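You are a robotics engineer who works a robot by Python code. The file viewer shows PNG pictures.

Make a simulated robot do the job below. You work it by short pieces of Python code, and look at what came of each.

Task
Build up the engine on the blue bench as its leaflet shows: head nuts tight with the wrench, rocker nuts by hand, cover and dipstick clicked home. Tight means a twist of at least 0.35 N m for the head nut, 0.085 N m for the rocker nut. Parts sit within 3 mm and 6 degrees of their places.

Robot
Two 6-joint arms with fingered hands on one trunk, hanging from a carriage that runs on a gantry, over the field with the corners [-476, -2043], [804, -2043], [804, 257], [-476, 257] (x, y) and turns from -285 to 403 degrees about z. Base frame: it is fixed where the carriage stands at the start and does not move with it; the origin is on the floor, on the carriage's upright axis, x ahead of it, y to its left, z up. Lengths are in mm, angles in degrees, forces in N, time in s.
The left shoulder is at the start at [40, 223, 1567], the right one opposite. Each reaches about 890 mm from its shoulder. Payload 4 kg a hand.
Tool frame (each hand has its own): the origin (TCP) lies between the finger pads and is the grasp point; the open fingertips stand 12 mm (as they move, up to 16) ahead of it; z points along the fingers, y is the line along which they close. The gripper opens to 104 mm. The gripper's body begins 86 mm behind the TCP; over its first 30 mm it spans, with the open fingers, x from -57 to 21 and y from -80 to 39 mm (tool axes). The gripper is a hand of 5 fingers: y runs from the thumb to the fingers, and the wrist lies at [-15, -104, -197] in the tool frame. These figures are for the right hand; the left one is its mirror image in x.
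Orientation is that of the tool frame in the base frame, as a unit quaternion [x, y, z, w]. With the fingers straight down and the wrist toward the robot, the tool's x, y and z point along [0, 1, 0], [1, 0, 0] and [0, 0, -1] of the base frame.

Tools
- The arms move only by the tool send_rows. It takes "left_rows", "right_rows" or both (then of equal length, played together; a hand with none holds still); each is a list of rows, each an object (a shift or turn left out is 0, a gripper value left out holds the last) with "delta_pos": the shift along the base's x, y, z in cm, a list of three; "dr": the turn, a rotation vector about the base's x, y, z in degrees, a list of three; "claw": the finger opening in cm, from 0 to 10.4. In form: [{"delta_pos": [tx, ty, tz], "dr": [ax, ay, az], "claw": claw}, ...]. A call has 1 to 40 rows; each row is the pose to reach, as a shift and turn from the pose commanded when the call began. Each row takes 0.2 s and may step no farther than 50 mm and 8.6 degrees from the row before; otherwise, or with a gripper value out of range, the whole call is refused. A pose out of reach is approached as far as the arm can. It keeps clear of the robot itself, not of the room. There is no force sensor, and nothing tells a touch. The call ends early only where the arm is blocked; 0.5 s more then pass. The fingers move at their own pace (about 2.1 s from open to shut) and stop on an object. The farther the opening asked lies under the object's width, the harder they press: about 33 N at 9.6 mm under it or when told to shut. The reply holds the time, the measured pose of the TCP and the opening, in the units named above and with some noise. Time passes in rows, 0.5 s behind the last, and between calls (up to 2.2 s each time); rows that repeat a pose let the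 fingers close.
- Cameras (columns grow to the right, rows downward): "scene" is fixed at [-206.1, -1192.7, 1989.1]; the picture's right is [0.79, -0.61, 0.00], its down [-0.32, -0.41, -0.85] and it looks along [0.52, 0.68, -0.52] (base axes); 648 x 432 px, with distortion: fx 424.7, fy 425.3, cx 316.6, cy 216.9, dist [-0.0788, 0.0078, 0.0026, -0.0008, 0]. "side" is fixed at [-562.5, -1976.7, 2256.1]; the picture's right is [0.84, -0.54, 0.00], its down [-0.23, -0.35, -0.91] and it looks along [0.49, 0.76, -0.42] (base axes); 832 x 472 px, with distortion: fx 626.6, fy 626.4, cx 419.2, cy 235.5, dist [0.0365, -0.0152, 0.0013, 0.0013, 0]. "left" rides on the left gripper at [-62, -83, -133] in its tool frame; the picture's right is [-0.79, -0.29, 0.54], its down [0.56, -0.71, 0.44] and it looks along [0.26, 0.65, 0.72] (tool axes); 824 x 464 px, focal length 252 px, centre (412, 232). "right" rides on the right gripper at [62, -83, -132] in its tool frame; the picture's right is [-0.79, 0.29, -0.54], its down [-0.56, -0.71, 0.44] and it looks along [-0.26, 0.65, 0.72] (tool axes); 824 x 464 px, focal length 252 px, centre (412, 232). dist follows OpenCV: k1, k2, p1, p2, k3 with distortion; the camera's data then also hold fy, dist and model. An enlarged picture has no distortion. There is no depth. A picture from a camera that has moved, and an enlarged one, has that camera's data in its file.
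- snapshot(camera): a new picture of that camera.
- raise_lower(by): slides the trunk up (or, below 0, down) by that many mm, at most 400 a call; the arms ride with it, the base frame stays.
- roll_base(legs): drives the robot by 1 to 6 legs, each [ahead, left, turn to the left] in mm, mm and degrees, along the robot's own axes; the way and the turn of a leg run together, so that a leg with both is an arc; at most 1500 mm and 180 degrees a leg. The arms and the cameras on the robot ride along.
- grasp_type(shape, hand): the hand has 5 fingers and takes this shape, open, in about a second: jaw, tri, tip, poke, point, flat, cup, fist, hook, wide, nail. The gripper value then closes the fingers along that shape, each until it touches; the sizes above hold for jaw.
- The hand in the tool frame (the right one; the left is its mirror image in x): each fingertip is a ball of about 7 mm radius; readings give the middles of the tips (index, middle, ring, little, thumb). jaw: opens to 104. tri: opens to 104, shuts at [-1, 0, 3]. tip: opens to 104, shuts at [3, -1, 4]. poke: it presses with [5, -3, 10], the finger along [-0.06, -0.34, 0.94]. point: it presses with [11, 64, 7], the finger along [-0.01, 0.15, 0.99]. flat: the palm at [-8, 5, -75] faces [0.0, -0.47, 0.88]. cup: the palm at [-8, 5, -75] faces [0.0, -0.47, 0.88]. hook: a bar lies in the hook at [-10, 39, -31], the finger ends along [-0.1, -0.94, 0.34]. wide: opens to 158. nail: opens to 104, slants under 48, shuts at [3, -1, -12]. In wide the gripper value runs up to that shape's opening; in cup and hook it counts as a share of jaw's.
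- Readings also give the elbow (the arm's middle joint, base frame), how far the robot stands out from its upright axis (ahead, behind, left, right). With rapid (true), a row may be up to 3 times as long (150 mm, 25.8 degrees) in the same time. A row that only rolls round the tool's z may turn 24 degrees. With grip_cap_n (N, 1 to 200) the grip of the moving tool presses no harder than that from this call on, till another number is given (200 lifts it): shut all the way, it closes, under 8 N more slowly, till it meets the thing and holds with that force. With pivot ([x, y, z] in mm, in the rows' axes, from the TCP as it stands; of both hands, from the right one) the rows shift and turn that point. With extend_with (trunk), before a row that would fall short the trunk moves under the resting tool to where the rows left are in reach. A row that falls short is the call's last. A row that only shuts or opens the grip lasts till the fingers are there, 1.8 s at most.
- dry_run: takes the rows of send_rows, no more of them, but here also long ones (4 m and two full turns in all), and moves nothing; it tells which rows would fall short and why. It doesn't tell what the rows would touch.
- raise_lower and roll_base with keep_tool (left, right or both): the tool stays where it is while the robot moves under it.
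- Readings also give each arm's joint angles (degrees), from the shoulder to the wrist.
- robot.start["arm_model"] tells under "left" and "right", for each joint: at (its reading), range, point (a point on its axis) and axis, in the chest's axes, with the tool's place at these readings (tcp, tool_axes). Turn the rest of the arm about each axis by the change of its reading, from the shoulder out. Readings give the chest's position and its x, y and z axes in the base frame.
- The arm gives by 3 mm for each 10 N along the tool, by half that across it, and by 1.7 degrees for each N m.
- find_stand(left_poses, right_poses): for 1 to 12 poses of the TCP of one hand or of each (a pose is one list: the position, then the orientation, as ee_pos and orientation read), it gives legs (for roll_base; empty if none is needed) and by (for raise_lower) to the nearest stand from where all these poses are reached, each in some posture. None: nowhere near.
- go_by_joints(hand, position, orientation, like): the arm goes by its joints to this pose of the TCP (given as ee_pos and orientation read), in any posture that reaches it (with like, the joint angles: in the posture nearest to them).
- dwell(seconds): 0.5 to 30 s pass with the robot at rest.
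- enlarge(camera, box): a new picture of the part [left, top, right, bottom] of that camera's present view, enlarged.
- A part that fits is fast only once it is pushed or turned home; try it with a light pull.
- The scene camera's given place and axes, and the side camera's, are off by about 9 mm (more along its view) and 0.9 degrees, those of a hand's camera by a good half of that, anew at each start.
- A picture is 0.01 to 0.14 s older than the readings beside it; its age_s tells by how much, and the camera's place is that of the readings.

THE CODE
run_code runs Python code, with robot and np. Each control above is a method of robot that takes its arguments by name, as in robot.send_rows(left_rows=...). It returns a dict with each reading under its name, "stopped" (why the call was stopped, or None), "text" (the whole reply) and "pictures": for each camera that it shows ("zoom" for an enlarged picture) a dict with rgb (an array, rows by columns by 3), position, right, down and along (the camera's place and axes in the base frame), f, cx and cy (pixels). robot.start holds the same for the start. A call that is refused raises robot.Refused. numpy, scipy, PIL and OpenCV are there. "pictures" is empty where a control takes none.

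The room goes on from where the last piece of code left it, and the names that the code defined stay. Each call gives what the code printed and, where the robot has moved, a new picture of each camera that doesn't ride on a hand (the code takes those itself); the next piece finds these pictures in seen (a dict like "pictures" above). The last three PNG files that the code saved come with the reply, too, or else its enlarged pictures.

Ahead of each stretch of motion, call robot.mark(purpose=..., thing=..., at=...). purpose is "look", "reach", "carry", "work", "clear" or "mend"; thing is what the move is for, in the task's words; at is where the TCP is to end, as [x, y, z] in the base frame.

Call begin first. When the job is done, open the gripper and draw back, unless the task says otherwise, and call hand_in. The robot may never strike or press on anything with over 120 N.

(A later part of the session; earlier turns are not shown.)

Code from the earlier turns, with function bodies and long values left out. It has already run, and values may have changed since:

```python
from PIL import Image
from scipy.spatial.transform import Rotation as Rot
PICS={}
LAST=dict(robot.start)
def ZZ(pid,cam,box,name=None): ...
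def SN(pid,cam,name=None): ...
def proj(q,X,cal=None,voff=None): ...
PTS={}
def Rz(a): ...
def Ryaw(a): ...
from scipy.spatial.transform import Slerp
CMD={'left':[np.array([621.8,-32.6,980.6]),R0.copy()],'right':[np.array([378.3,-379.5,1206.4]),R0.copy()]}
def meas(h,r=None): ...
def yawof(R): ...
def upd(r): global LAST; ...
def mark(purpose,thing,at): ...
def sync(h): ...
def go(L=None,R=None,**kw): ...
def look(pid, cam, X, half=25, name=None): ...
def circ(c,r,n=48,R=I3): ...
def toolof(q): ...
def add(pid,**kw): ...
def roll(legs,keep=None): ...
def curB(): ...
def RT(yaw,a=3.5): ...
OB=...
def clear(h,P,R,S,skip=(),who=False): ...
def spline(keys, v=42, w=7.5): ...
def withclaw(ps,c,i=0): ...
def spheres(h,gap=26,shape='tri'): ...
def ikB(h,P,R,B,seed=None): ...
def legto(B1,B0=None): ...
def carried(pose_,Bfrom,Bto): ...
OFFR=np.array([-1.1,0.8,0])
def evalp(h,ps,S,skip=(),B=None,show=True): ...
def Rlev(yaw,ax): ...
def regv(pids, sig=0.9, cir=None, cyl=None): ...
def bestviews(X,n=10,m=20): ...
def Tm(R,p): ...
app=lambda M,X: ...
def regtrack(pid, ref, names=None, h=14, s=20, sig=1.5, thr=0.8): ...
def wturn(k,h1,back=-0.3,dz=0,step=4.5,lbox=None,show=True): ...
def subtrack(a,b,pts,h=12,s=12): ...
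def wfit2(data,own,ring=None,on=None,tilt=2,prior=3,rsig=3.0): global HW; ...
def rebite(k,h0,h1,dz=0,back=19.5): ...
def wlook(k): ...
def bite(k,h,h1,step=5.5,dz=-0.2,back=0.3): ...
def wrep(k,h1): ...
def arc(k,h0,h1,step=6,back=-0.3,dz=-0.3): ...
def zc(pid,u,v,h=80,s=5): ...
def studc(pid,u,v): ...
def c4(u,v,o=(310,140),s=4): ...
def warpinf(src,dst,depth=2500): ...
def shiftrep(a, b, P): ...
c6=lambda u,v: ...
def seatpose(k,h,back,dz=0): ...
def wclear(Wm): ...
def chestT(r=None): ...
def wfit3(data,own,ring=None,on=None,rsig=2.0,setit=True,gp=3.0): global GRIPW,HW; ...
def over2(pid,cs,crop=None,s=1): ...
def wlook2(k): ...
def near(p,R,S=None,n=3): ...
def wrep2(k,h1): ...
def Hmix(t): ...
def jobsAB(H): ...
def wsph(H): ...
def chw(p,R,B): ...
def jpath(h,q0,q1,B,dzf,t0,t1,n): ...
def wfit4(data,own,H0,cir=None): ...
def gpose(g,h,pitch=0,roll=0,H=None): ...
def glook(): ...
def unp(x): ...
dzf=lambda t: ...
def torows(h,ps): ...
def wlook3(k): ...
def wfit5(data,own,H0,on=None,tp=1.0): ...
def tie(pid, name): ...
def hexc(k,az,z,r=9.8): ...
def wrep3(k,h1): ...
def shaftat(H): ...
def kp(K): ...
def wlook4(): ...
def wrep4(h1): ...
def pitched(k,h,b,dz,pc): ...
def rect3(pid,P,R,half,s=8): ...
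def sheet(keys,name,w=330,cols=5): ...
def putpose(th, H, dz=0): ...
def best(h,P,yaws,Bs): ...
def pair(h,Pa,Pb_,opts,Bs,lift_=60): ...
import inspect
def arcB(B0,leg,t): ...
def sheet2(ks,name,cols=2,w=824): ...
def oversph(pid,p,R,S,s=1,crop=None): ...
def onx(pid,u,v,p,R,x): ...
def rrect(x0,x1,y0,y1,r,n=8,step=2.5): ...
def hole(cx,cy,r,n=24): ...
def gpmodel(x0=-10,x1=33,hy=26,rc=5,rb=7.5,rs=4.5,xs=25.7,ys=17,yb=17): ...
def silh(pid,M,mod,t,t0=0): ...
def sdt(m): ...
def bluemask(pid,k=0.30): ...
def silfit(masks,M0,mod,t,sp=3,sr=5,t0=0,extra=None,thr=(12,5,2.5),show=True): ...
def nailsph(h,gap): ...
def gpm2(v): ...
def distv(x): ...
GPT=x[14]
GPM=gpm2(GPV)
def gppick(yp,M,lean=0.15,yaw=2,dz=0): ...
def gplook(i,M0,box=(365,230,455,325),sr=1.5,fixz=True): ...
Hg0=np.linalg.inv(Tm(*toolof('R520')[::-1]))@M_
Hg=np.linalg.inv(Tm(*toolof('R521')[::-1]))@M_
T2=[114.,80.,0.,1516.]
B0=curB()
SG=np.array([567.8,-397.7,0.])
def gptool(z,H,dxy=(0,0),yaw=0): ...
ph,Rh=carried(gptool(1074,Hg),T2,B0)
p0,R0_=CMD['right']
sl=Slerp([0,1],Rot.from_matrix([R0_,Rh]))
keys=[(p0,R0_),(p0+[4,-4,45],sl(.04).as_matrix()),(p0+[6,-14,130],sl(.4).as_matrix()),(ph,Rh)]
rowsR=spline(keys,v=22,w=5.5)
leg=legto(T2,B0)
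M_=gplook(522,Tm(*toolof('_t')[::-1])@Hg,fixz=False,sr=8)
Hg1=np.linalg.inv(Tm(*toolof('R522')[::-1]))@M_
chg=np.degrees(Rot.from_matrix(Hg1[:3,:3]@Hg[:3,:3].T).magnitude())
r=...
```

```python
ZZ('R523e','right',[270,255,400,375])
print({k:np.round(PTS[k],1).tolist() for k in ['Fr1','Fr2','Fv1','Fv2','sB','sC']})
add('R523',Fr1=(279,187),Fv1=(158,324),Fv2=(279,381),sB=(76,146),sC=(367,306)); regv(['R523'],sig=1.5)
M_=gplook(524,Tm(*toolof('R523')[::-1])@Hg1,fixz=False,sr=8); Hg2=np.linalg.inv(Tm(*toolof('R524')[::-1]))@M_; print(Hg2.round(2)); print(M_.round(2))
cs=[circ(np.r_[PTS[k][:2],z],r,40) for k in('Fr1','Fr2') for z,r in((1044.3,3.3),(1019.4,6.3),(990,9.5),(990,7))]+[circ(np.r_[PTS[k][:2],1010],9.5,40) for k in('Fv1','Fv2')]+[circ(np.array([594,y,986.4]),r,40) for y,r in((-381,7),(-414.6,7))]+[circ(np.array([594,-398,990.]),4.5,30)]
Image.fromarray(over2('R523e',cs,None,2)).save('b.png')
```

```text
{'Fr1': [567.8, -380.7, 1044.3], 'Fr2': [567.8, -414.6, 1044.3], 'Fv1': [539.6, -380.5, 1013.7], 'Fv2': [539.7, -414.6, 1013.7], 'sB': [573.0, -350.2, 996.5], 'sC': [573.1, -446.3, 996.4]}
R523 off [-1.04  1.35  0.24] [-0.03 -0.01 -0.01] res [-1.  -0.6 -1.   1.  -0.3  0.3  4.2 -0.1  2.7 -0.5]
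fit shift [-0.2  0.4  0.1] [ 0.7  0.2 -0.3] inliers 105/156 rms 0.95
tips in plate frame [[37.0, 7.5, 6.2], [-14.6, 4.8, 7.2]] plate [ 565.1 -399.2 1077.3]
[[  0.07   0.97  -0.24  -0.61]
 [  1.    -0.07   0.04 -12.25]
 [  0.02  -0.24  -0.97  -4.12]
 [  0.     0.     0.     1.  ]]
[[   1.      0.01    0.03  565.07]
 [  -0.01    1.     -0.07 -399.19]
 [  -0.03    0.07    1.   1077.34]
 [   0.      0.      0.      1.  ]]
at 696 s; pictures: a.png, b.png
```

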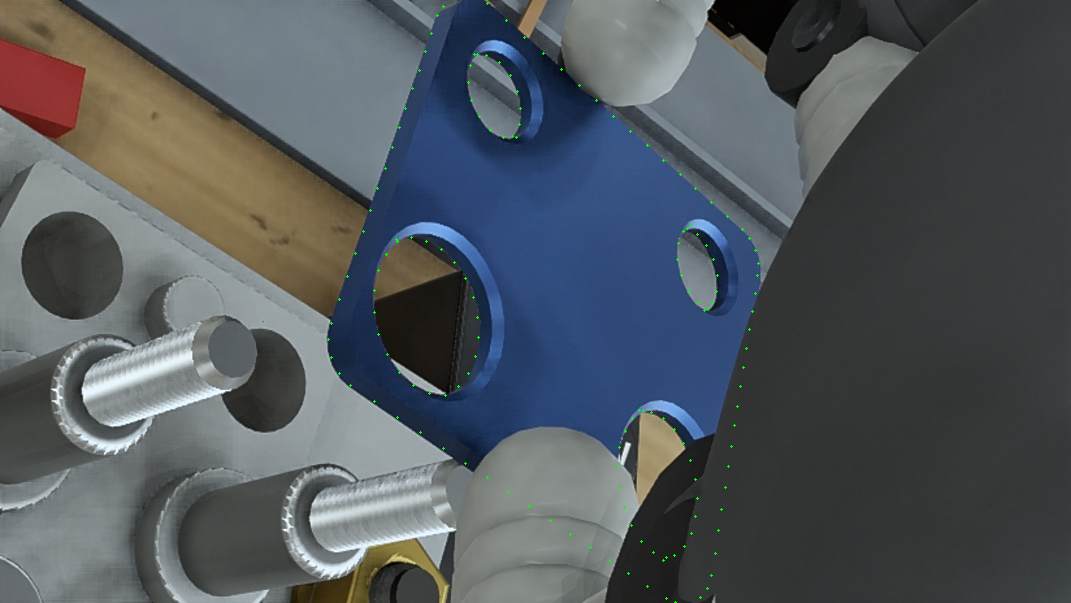

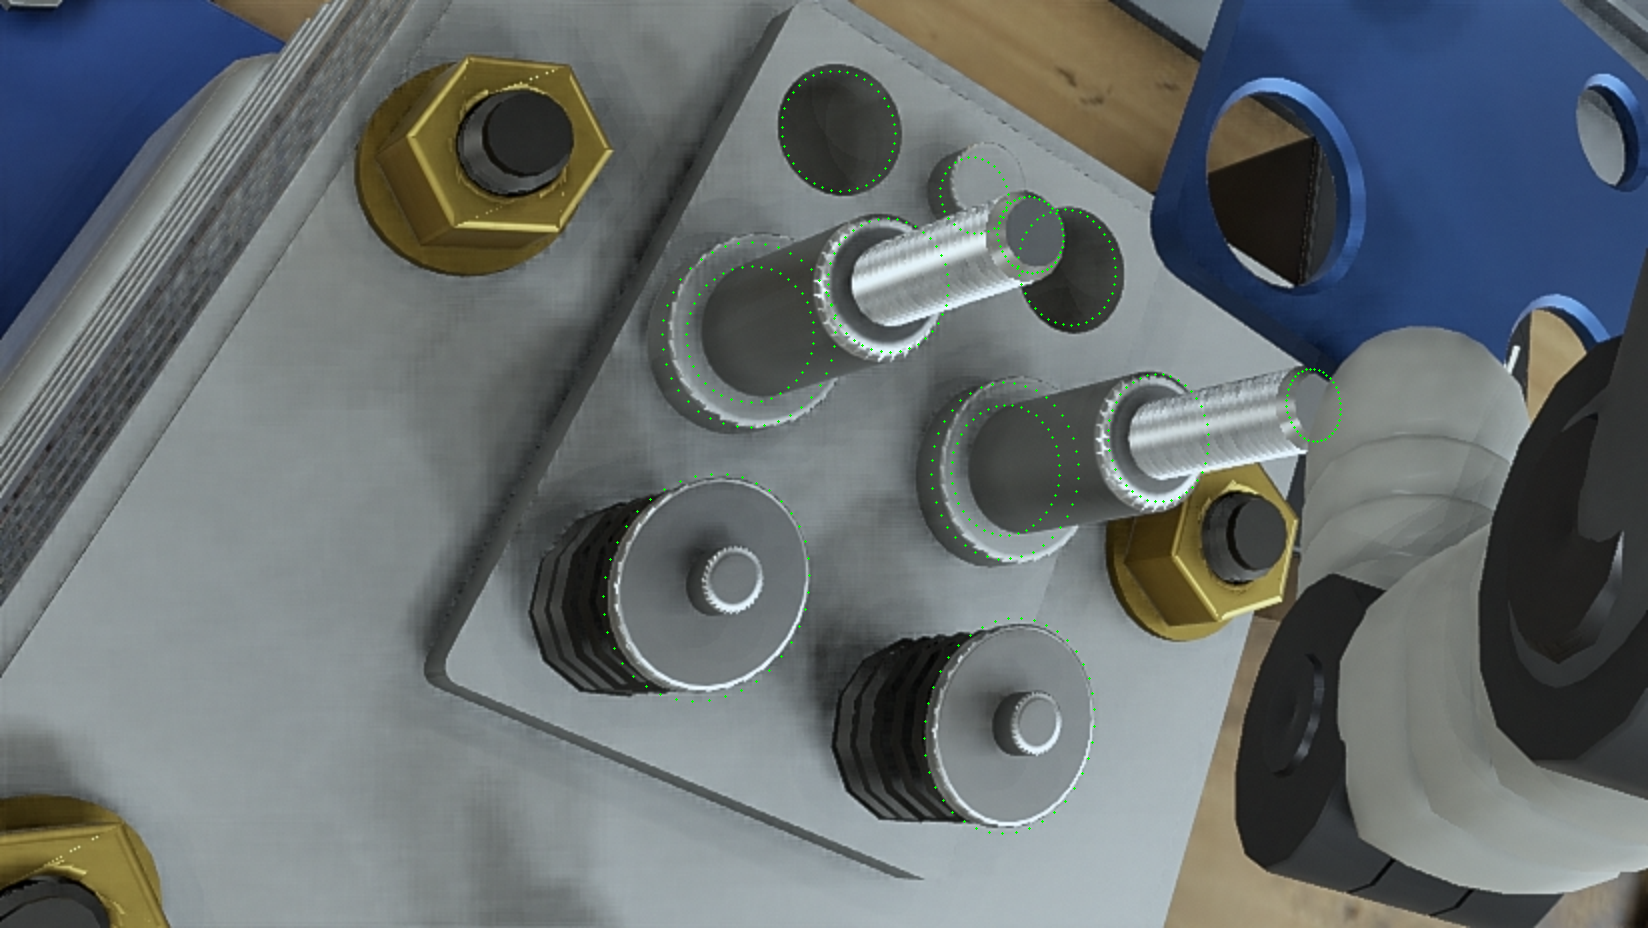

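```python
def cmdfor(pid,pd,Rd,h='right',rot=True):
    # command that brings the registered tool pose of picture pid to (pd,Rd)
    p,R=toolof(pid); return CMD[h][0]+(pd-p),(Rd@R.T@CMD[h][1] if rot else CMD[h][1])
a=cmdfor('R524',*gptool(1056,Hg2)); b=cmdfor('R524',*gptool(1026,Hg2))
rowsR=spline([tuple(CMD['right']),a],v=12,w=2.5)+[(a[0]+(b[0]-a[0])*t,b[1],None) for t in(.33,.66,1)]
pd,Rd=gptool(1026,Hg2); print(near(pd,Rd,nailsph('right',38),3)); print(near(*gptool(1013,Hg2),nailsph('right',38),3))
go(R=rowsR,cap=6)
ZZ('R525','right',[300,215,450,365],'b.png')
print({k:proj('R525',PTS[k]).round(0).tolist() for k in ['Fr1','Fr2','Fv1','Fv2','sB','sC']})
M_=gplook(526,Tm(*toolof('R525')[::-1])@Hg2,fixz=False,sr=8); print(M_.round(2))
```

```text
[(6.9, 'rs1', [1.0, -25.0, -12.0], [555.0, -394.0, 1033.0]), (11.1, 'rs2', [-10.0, 0.0, -31.0], [579.0, -401.0, 1055.0]), (11.8, 'pd1', [1.0, -25.0, -12.0], [555.0, -394.0, 1033.0])]
[(3.2, 'v1', [0.0, -39.0, -16.0], [541.0, -392.0, 1023.0]), (3.7, 'rs2', [-27.0, -4.0, -40.0], [574.0, -415.0, 1054.0]), (4.8, 'pd1', [1.0, -25.0, -12.0], [555.0, -394.0, 1020.0])]
right t 697.0 pos [ 582.2 -400.2 1023.1] yaw -4.2 err [ 1.15 -1.4   0.91] [-0.05  0.02 -0.06] gap 37.2 q [-4, 28, 0, 97, 9, -55, 9]
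{'Fr1': [532.0, 182.0], 'Fr2': [645.0, 271.0], 'Fv1': [369.0, 355.0], 'Fv2': [500.0, 425.0], 'sB': [259.0, 131.0], 'sC': [566.0, 335.0]}
fit shift [ 0.1 -0.2 -0.4] [ 1.  -0.2  0. ] inliers 101/156 rms 0.88
tips in plate frame [[36.9, 7.7, 6.3], [-14.7, 5.1, 7.6]] plate [ 568.5 -398.5 1027.8]
[[   1.      0.      0.    568.49]
 [  -0.      1.     -0.02 -398.48]
 [  -0.      0.02    1.   1027.81]
 [   0.      0.      0.      1.  ]]
at 697 s; pictures: scene, side, b.png, a.png
```

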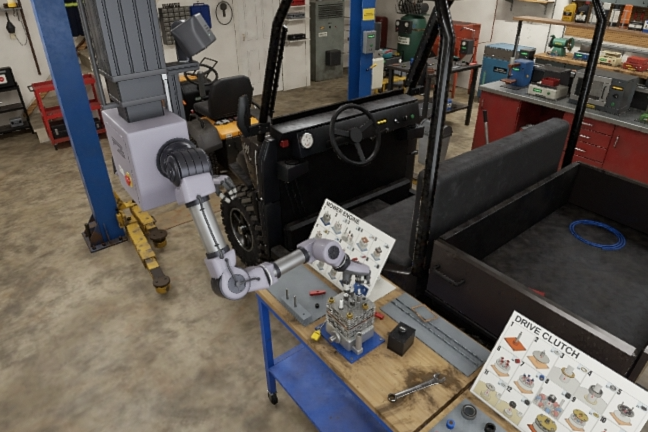

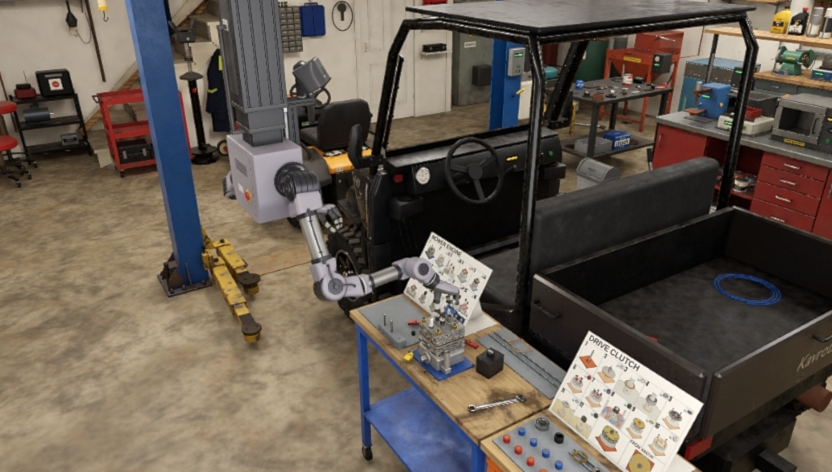

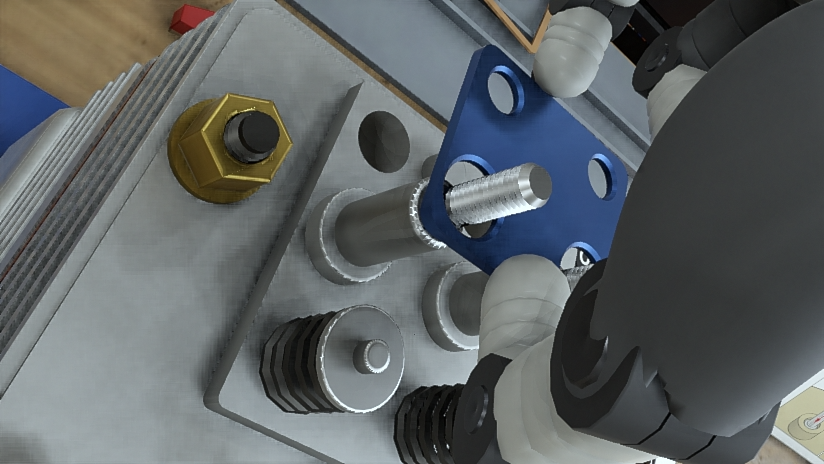

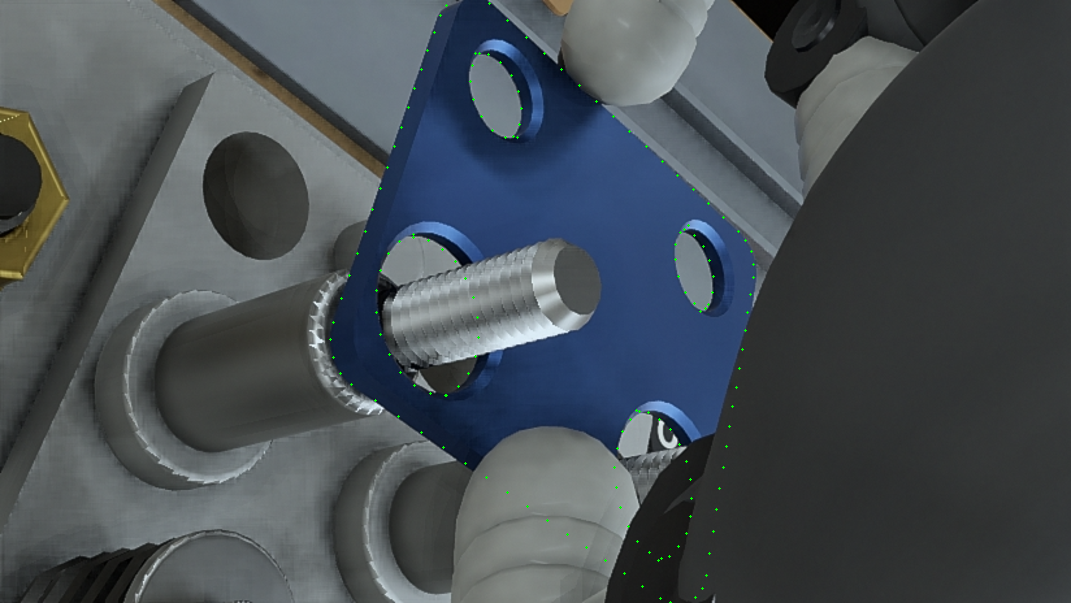

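```python
add('R525',Fr1=(541,183),Fv1=(376,357),sB=(260,132)); add('R526',Fr1=(577/1.3,280/1.3)); regv(['R525','R526'],sig=1.5)
M_=gplook(527,M_,fixz=False,sr=8); print(M_.round(2)); Hg3=np.linalg.inv(Tm(*toolof('R527')[::-1]))@M_
print(app(M_,np.array([[0,17,0],[0,-17,0.]]))-[PTS['Fr1'],PTS['Fr2']])
cs=[circ(np.r_[PTS[k][:2],z],r,40) for k in('Fr1','Fr2') for z,r in((1044.3,3.0),(1019.4,6.3),(991.4,9.2),(991.4,6.5))]
Image.fromarray(over2('R527',cs,None,1.5)).save('b.png')
```

```text
R525 off [ 0.55  0.28 -2.01] [ 0.01 -0.03 -0.02] res [-0.6 -0.2 -0.4  0.5  3.  -0.9 -0.   0.2]
fit shift [ 0.6  0.3 -2. ] [ 0. -0. -0.] inliers 100/156 rms 0.85
tips in plate frame [[36.9, 7.7, 6.3], [-14.7, 5.1, 7.5]] plate [ 569.  -398.2 1025.8]
[[   1.      0.      0.    569.04]
 [  -0.      1.     -0.02 -398.19]
 [  -0.      0.02    1.   1025.83]
 [   0.      0.      0.      1.  ]]
[[  1.29  -0.45 -18.15]
 [  1.22  -0.55 -18.75]]
at 697 s; pictures: a.png, b.png
```

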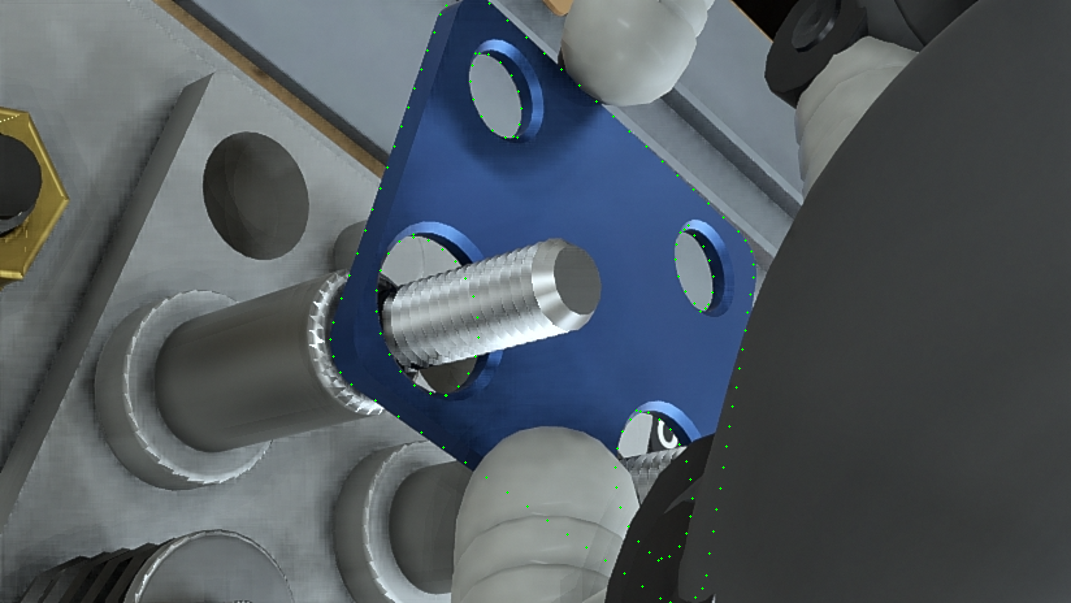

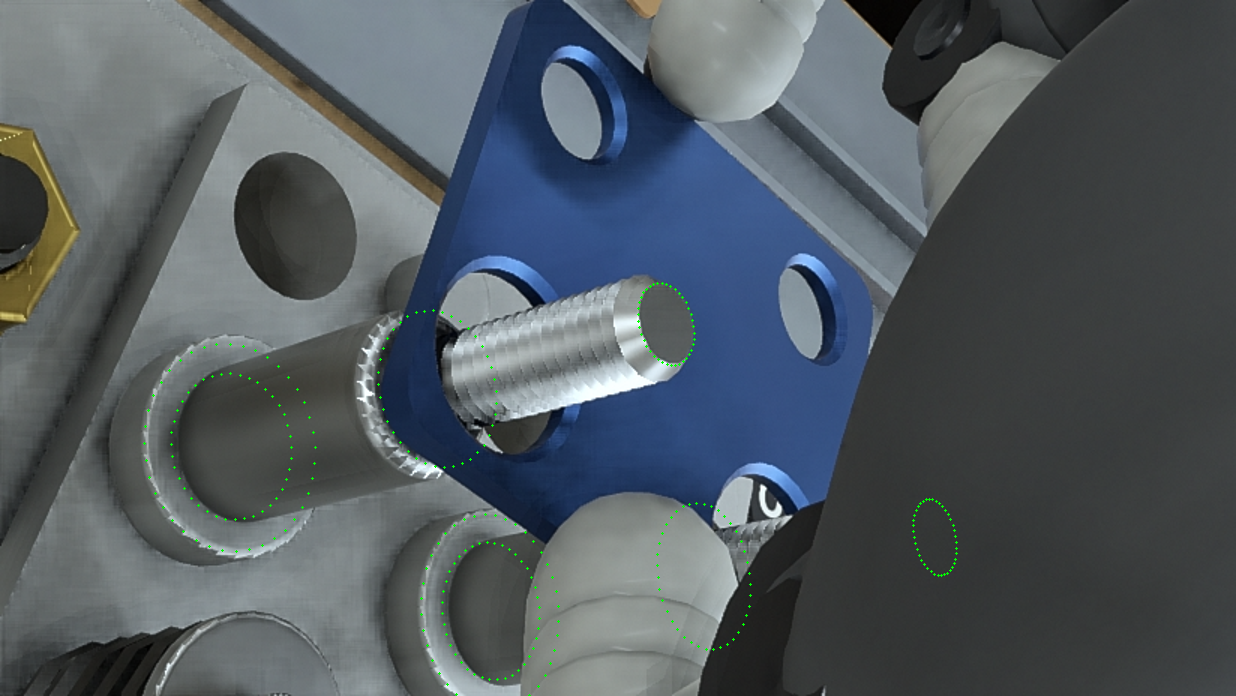

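```python
p0,R0_=CMD['right']; d=np.array([-1.2,0.45,0])
go(R=[(p0+d+[0,0,-2],R0_,None),(p0+d+[0,0,-6],R0_,None),(p0+d+[0,0,-10],R0_,None),(p0+d+[0,0,-13.5],R0_,None)],cap=6); print(LAST['right_fingertips'])
ZZ('R528','right',[300,215,450,365],'b.png')
M_=gplook(529,Tm(*toolof('R528')[::-1])@Hg3,fixz=False,sr=8); print(M_.round(2))
```

```text
right t 698.2 pos [ 579.3 -399.9 1010.3] yaw -4.2 err [-0.55 -1.55  1.61] [-0.05  0.02 -0.06] gap 37.2 q [-4, 27, 0, 95, 8, -53, 8]
[[7.9, 24.4, -11.2], [-9.8, -3.1, -58.5], [-26.7, -5.3, -64.7], [-42.7, -6.4, -70.8], [1.2, -26.9, -12.6]]
fit shift [-0.2  0.3  1.1] [5.1 2.7 1.2] inliers 81/156 rms 0.91
tips in plate frame [[37.0, 7.1, 6.3], [-14.7, 5.5, 5.3]] plate [ 568.1 -397.6 1014.3]
[[   1.     -0.02    0.05  568.09]
 [   0.02    0.99   -0.11 -397.64]
 [  -0.04    0.11    0.99 1014.3 ]
 [   0.      0.      0.      1.  ]]
at 698 s; pictures: scene, side, b.png, a.png
```

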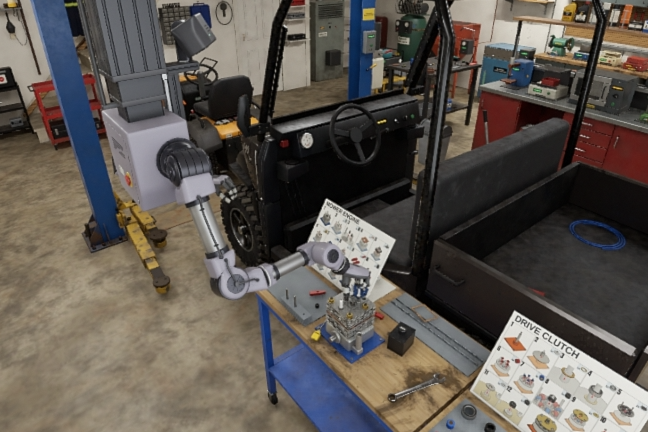

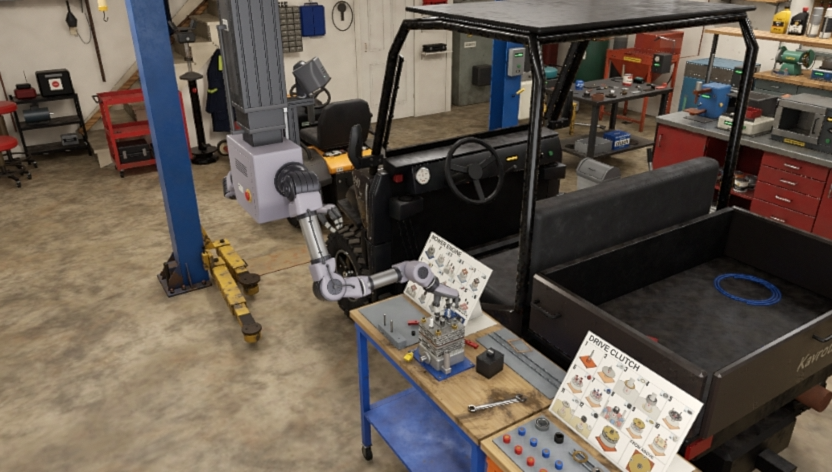

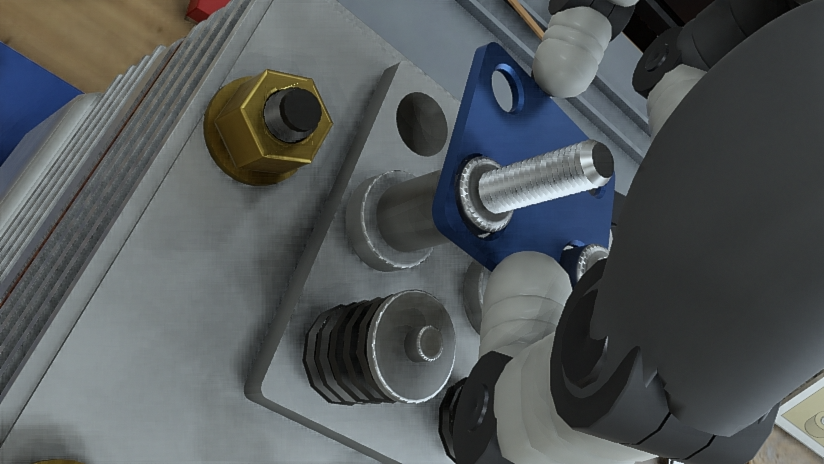

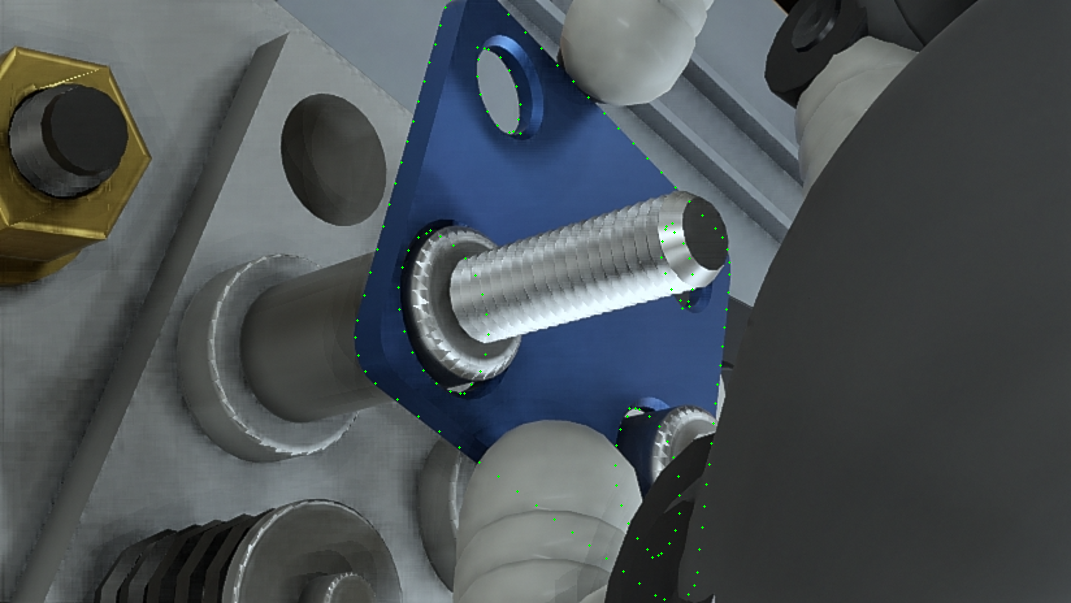

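```python
p0,R0_=CMD['right']; c=M_[:3,3]+(p0-toolof('R529')[0]); Q=Rot.from_euler('x',-5,degrees=True).as_matrix()
p1=c+Q@(p0-c)+[0,0,-2]; R1=Q@R0_
print(near(p1+(toolof('R529')[0]-p0),R1,nailsph('right',38),3),near(p1+(toolof('R529')[0]-p0),R1,nailsph('right',48),3))
go(R=spline([(p0,R0_),(p1,R1)],v=5,w=2.6)+[(p1,R1,48)],cap=6); print(LAST['right_fingertips'])
ZZ('R530','right',[300,215,450,365],'b.png')
```

```text
[(1.2, 'v1', [0.0, -39.0, -16.0], [542.0, -391.0, 1021.0]), (3.7, 'pd1', [1.0, -25.0, -12.0], [555.0, -393.0, 1018.0]), (4.2, 'rs2', [-27.0, -4.0, -40.0], [574.0, -411.0, 1054.0])] [(0.7, 'v1', [0.0, -39.0, -14.0], [541.0, -392.0, 1020.0]), (4.2, 'rs2', [-27.0, -4.0, -40.0], [574.0, -411.0, 1054.0]), (6.1, 'plug', [0.0, -57.0, -19.0], [523.0, -389.0, 1024.0])]
right t 699.7 pos [ 580.3 -400.4 1005.9] yaw -4.1 err [ 0.45 -1.67 -0.93] [ 0.05  0.18 -0.16] gap 48.2 q [-4, 24, 0, 94, 0, -52, 8]
[[8.9, 30.2, -12.2], [-10.0, -3.6, -48.1], [-26.7, -7.1, -56.0], [-41.2, -9.1, -62.7], [1.4, -31.1, -13.1]]
at 700 s; pictures: scene, side, b.png
```

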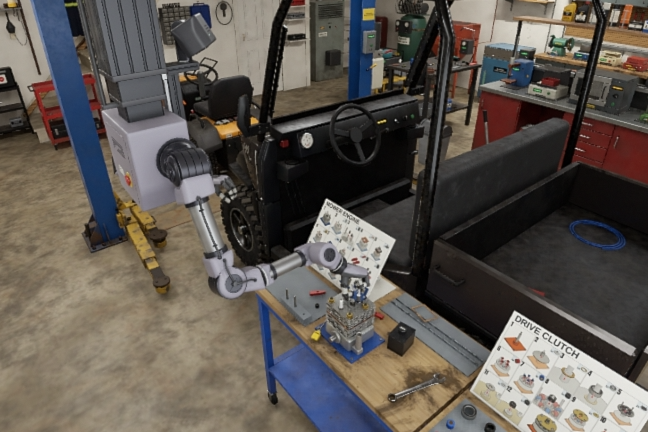

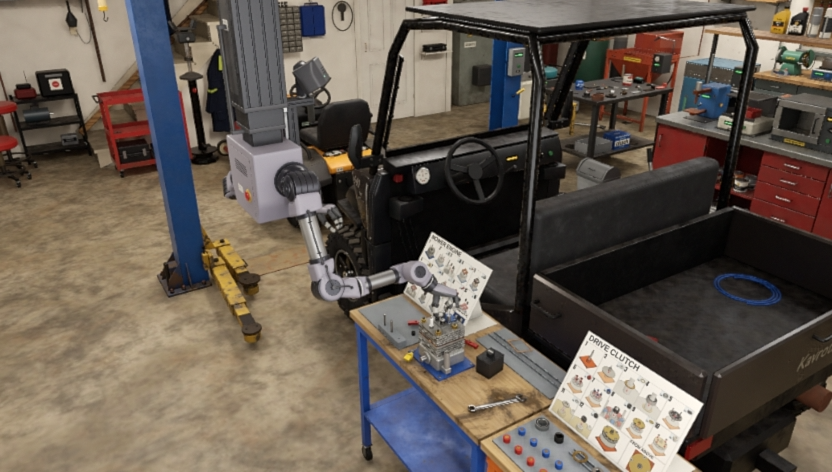

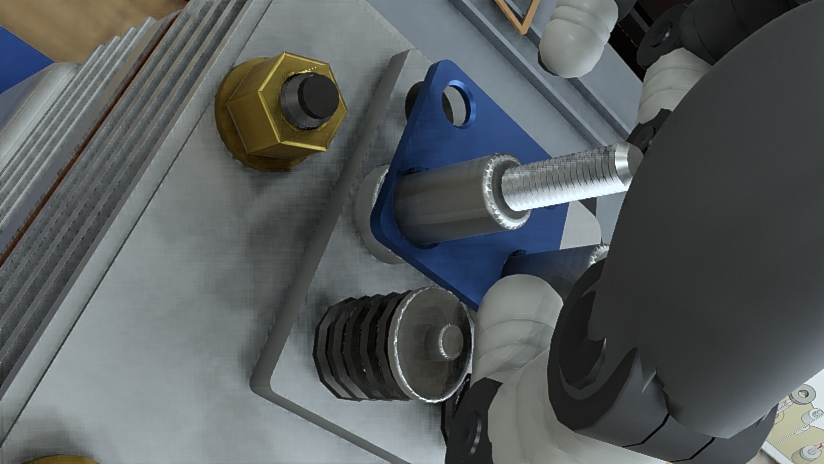

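```python
add('R530',Fv1=(449,343),sB=(319,94)); 
ZZ('R530z','right',[345,222,445,322])
regv(['R530'],sig=1.5,cir={'R530':[(np.r_[PTS['Fr1'][:2],1019.4],6.3,[(487,185),(500,157),(520,227)])]})
M_=silfit({'R530z':bluemask('R530z',.25)},Tm(np.eye(3),SG+[0,0,996]),GPM,GPT,sr=10,sp=5,thr=(25,12,6,2.5),extra=lambda M:list((M[:2,3]-SG[:2])/.6)); print(M_.round(2))
print(app(M_,np.array([[0,17,-2],[0,-17,-2],[26,0,-2.]])))
Image.fromarray(over2('R530z',[silh('R530z',M_,GPM,GPT)],None,1.5)).save('a.png')
look('D530','side',[580,-398,1000],half=30); look('S530','scene',[580,-398,1000],half=30); sheet2(['D530','S530'],'b.png')
```

```text
R530 off [ 0.2  -0.32 -0.55] [-0.   -0.01 -0.01] res [-2.7  0.5  0.6  0.7  2.4 -0.4  2.3]
fit shift [ 0.1 -0.3 -0.6] [-0.  -0.5 -0.5] inliers 90/156 rms 0.82
[[   1.      0.01   -0.01  567.86]
 [  -0.01    1.      0.   -397.98]
 [   0.01   -0.      1.    995.4 ]
 [   0.      0.      0.      1.  ]]
[[ 568.02 -380.99  993.39]
 [ 567.74 -414.99  993.41]
 [ 593.88 -398.2   993.62]]
at 700 s; pictures: a.png, b.png
```

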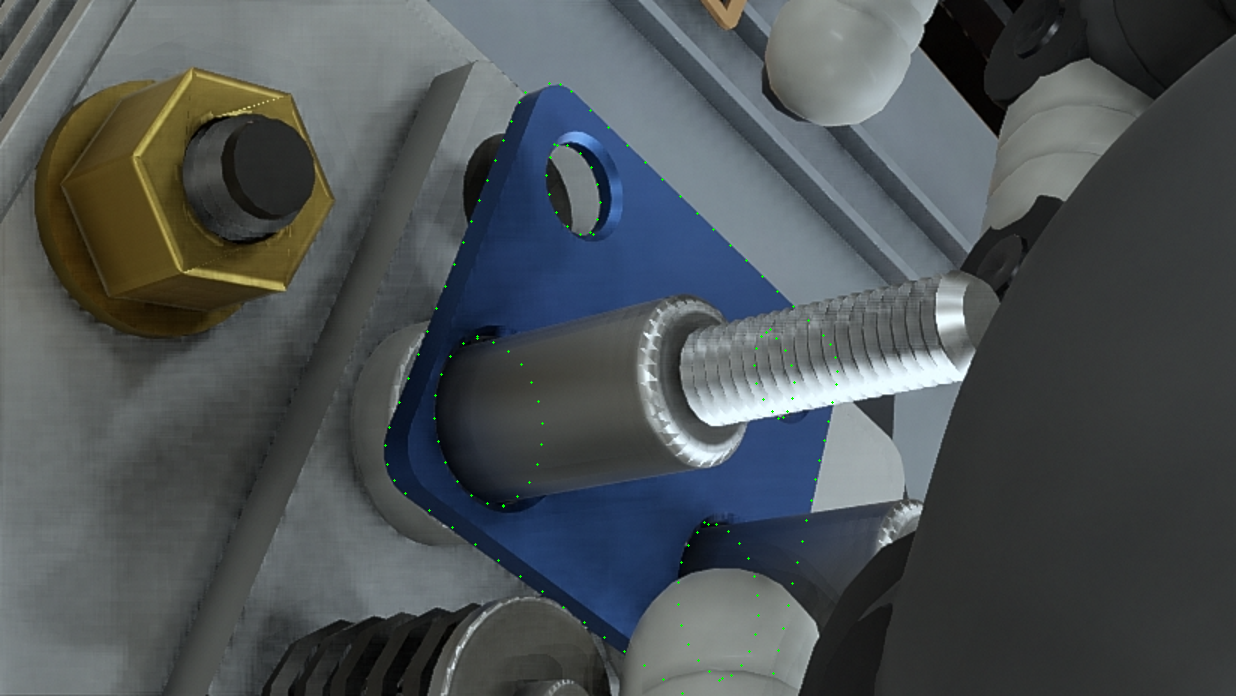

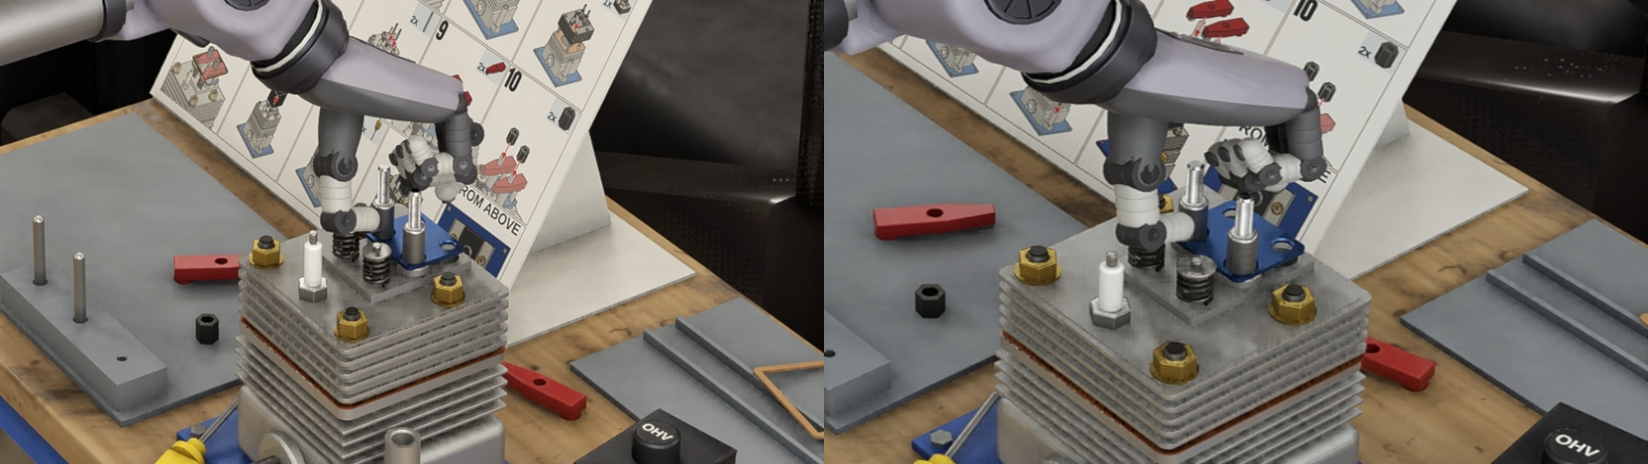

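```python
MGPF=M_.copy()
OB['gplate']=('b',(579.8,-397.8,994),(22,26,1.5),0)
HL={1:app(MGPF,np.array([25.9,16.95,0])),2:app(MGPF,np.array([25.9,-16.95,0]))}; print(HL)
B0=curB(); S6=spheres('right',5); S20=spheres('right',20)
for psi in (-135,-90,-60,-30,0,30,60,90,120,150):
    R=Ryaw(psi); o=[psi]
    for P in([467.4,-119,897],[467.2,-174,897],[594,-381,1017],[594,-415,1017],[594,-415,1080]):
        P=np.array(P,float); o.append((float(ikB('right',P,R,B0)[0]),)+tuple(str(v) for v in clear('right',P,R,S20,skip=('P1','P2'),who=True)))
    print(o)
print([k for k in PICS if 'leaf' in k.lower() or k.startswith('lf') or k.startswith('Z')][:40])
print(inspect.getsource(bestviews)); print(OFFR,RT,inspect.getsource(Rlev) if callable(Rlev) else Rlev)
```

```text
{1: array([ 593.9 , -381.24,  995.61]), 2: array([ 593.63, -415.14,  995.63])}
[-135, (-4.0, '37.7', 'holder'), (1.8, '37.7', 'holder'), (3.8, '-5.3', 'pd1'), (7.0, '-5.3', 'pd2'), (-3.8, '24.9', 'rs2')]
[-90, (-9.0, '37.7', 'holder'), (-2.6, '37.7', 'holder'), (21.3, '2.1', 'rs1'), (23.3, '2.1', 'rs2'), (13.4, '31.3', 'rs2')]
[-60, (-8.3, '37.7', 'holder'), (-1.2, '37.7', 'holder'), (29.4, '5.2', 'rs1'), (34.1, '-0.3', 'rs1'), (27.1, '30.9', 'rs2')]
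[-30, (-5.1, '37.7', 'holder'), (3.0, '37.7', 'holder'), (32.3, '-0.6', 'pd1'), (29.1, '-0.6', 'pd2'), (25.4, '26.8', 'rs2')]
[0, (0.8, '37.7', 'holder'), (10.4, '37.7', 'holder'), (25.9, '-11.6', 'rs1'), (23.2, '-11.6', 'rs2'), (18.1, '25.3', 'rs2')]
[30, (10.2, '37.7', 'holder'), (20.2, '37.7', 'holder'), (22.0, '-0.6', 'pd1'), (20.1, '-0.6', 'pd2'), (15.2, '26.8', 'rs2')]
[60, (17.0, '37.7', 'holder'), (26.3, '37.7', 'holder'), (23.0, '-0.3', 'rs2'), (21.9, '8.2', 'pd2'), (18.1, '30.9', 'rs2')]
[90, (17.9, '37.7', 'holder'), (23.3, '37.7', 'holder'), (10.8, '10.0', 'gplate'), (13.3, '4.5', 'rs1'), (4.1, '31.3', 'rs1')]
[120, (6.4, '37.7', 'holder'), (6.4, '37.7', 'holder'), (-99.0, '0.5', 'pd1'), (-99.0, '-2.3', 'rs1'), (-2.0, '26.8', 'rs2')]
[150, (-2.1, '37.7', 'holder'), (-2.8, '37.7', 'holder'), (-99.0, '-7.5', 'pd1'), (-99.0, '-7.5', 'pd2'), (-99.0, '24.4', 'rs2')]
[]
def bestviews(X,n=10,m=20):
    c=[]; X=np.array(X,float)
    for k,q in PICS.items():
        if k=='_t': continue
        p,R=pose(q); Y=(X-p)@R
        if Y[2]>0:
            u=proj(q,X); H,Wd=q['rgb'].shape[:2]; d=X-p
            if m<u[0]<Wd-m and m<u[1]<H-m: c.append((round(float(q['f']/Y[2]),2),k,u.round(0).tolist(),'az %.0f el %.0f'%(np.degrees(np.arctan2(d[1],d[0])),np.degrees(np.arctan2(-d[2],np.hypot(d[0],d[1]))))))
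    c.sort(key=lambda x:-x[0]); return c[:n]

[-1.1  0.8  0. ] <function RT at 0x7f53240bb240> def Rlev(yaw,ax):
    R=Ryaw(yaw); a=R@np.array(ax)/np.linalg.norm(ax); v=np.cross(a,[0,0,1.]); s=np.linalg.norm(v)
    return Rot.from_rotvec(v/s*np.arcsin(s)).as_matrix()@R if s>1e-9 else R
at 700 s; pictures: none, as the robot has not moved
```

```python
p0,R0_=CMD['right']
mark('clear','guide plate',p0+[-3,12,72])
rows=spline([(p0,R0_),(p0+[0,1,25],R0_),(p0+[-1,4,48],R0_),(p0+[-6,18,72],Rot.from_euler('x',6,degrees=True).as_matrix()@R0_)],v=20,w=5)
o=evalp('right',rows,nailsph('right',48),show=False)
go(R=rows)
ZZ('R531','right',[280,235,430,385],'b.png')
PSI=72; hov=np.array([467.2,-174,898.8+22])-Ryaw(PSI)@[-1.1,0.8,0]
mark('reach','push rod',hov-[0,0,24])
upd(robot.grasp_type(shape='tri',hand='right'))
p0,R0_=CMD['right']; sl=Slerp([0,1],Rot.from_matrix([R0_,Ryaw(PSI)]))
keys=[(p0,R0_),(np.array([535,-290,1060.]),sl(.4).as_matrix()),(np.array([480,-195,985.]),sl(.88).as_matrix()),(hov,Ryaw(PSI))]
rowsR=withclaw(spline(keys,v=36,w=7.5),20)
o=evalp('right',rowsR,spheres('right',70))
```

```text
min margin 26.8 max step 5 min clear 9.7
right t 701.6 pos [ 574.6 -380.8 1077.5] yaw -4.2 err [ 0.75 -0.07 -1.33] [-0.07 -0.02 -0.04] gap 48.2 q [-6, 31, 0, 108, 10, -64, 13]
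[ 565. -358. 1077.] 3 m 26 step 6 (np.float64(44.3), 'rs1') [ -8.  32.   0. 112.  16. -64.   7.]
[ 556. -335. 1073.] 11 m 25 step 6 (np.float64(50.5), 'rs1') [-10.  33.   0. 115.  21. -64.   1.]
[ 546. -314. 1068.] 18 m 24 step 7 (np.float64(63.8), 'nA') [-11.  33.   0. 116.  27. -64.  -6.]
[ 536. -293. 1061.] 25 m 22 step 7 (np.float64(63.9), 'nA') [-12.  32.   0. 118.  32. -64. -13.]
[ 526. -272. 1053.] 33 m 22 step 8 (np.float64(67.0), 'nA') [-13.  32.   0. 118.  37. -65. -21.]
[ 514. -250. 1041.] 40 m 22 step 8 (np.float64(72.5), 'engine') [-13.  30.   0. 118.  41. -67. -29.]
[ 502. -230. 1026.] 48 m 23 step 9 (np.float64(77.0), 'engine') [-13.  27.   0. 117.  45. -70. -38.]
[ 490. -212. 1007.] 55 m 25 step 9 (np.float64(85.0), 'engine') [-12.  24.   0. 115.  48. -73. -47.]
[ 481. -196.  987.] 62 m 28 step 9 (np.float64(80.7), 'P2') [-11.  22.   0. 112.  50. -77. -56.]
[ 472. -183.  955.] 68 m 31 step 9 (np.float64(49.5), 'P1') [-10.  18.   0. 106.  50. -78. -65.]
[ 466. -174.  921.] 72 m 28 step 8 (np.float64(13.7), 'P1') [ -8.  15.   0.  99.  50. -78. -73.]
min margin 21.6 max step 9 min clear 13.7
at 703 s; pictures: scene, side, b.png
```

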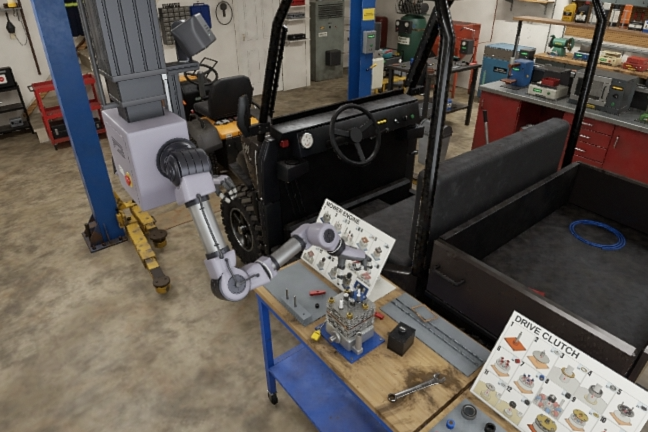

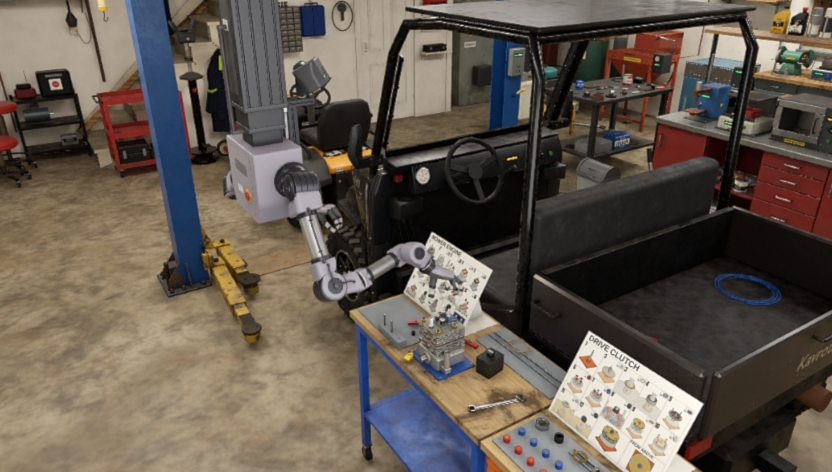

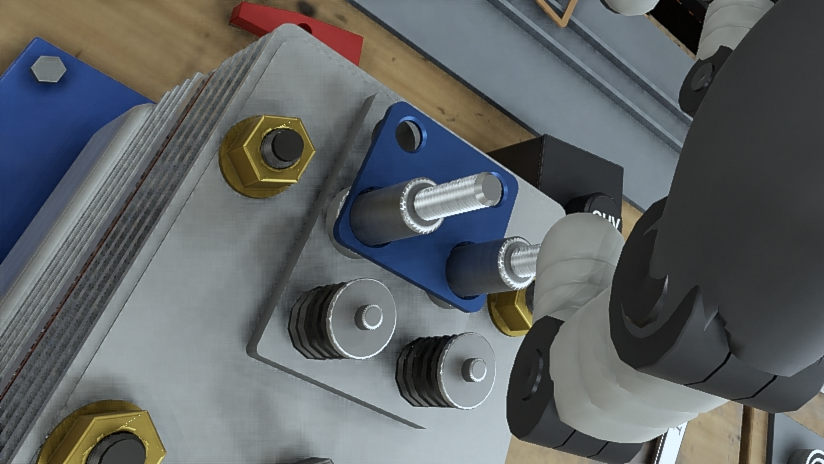

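```python
SN('R532f','right'); ZZ('R532a','right',[0,0,220,124]); ZZ('R532b','right',[160,20,380,200]); ZZ('R532c','right',[60,60,320,230])
go(R=rowsR,cap=12); print(LAST['right_fingertips'])
ZZ('R533','right',[320,225,470,375],'a.png'); SN('R533f','right')
sheet2(['R532a','R532b','R532c','R533f'],'b.png')
```

```text
right t 705.3 pos [ 464.3 -178.9  918.3] yaw 72.3 err [-1.61 -4.48 -2.5 ] [0.36 0.06 0.28] gap 19.4 q [-8, 16, 0, 98, 51, -78, -74]
[[7.4, 17.3, 3.0], [-10.2, 16.1, 4.6], [-26.3, -6.7, -55.1], [-42.3, -10.2, -61.5], [0.0, -17.9, 2.9]]
at 705 s; pictures: scene, side, a.png, b.png
```

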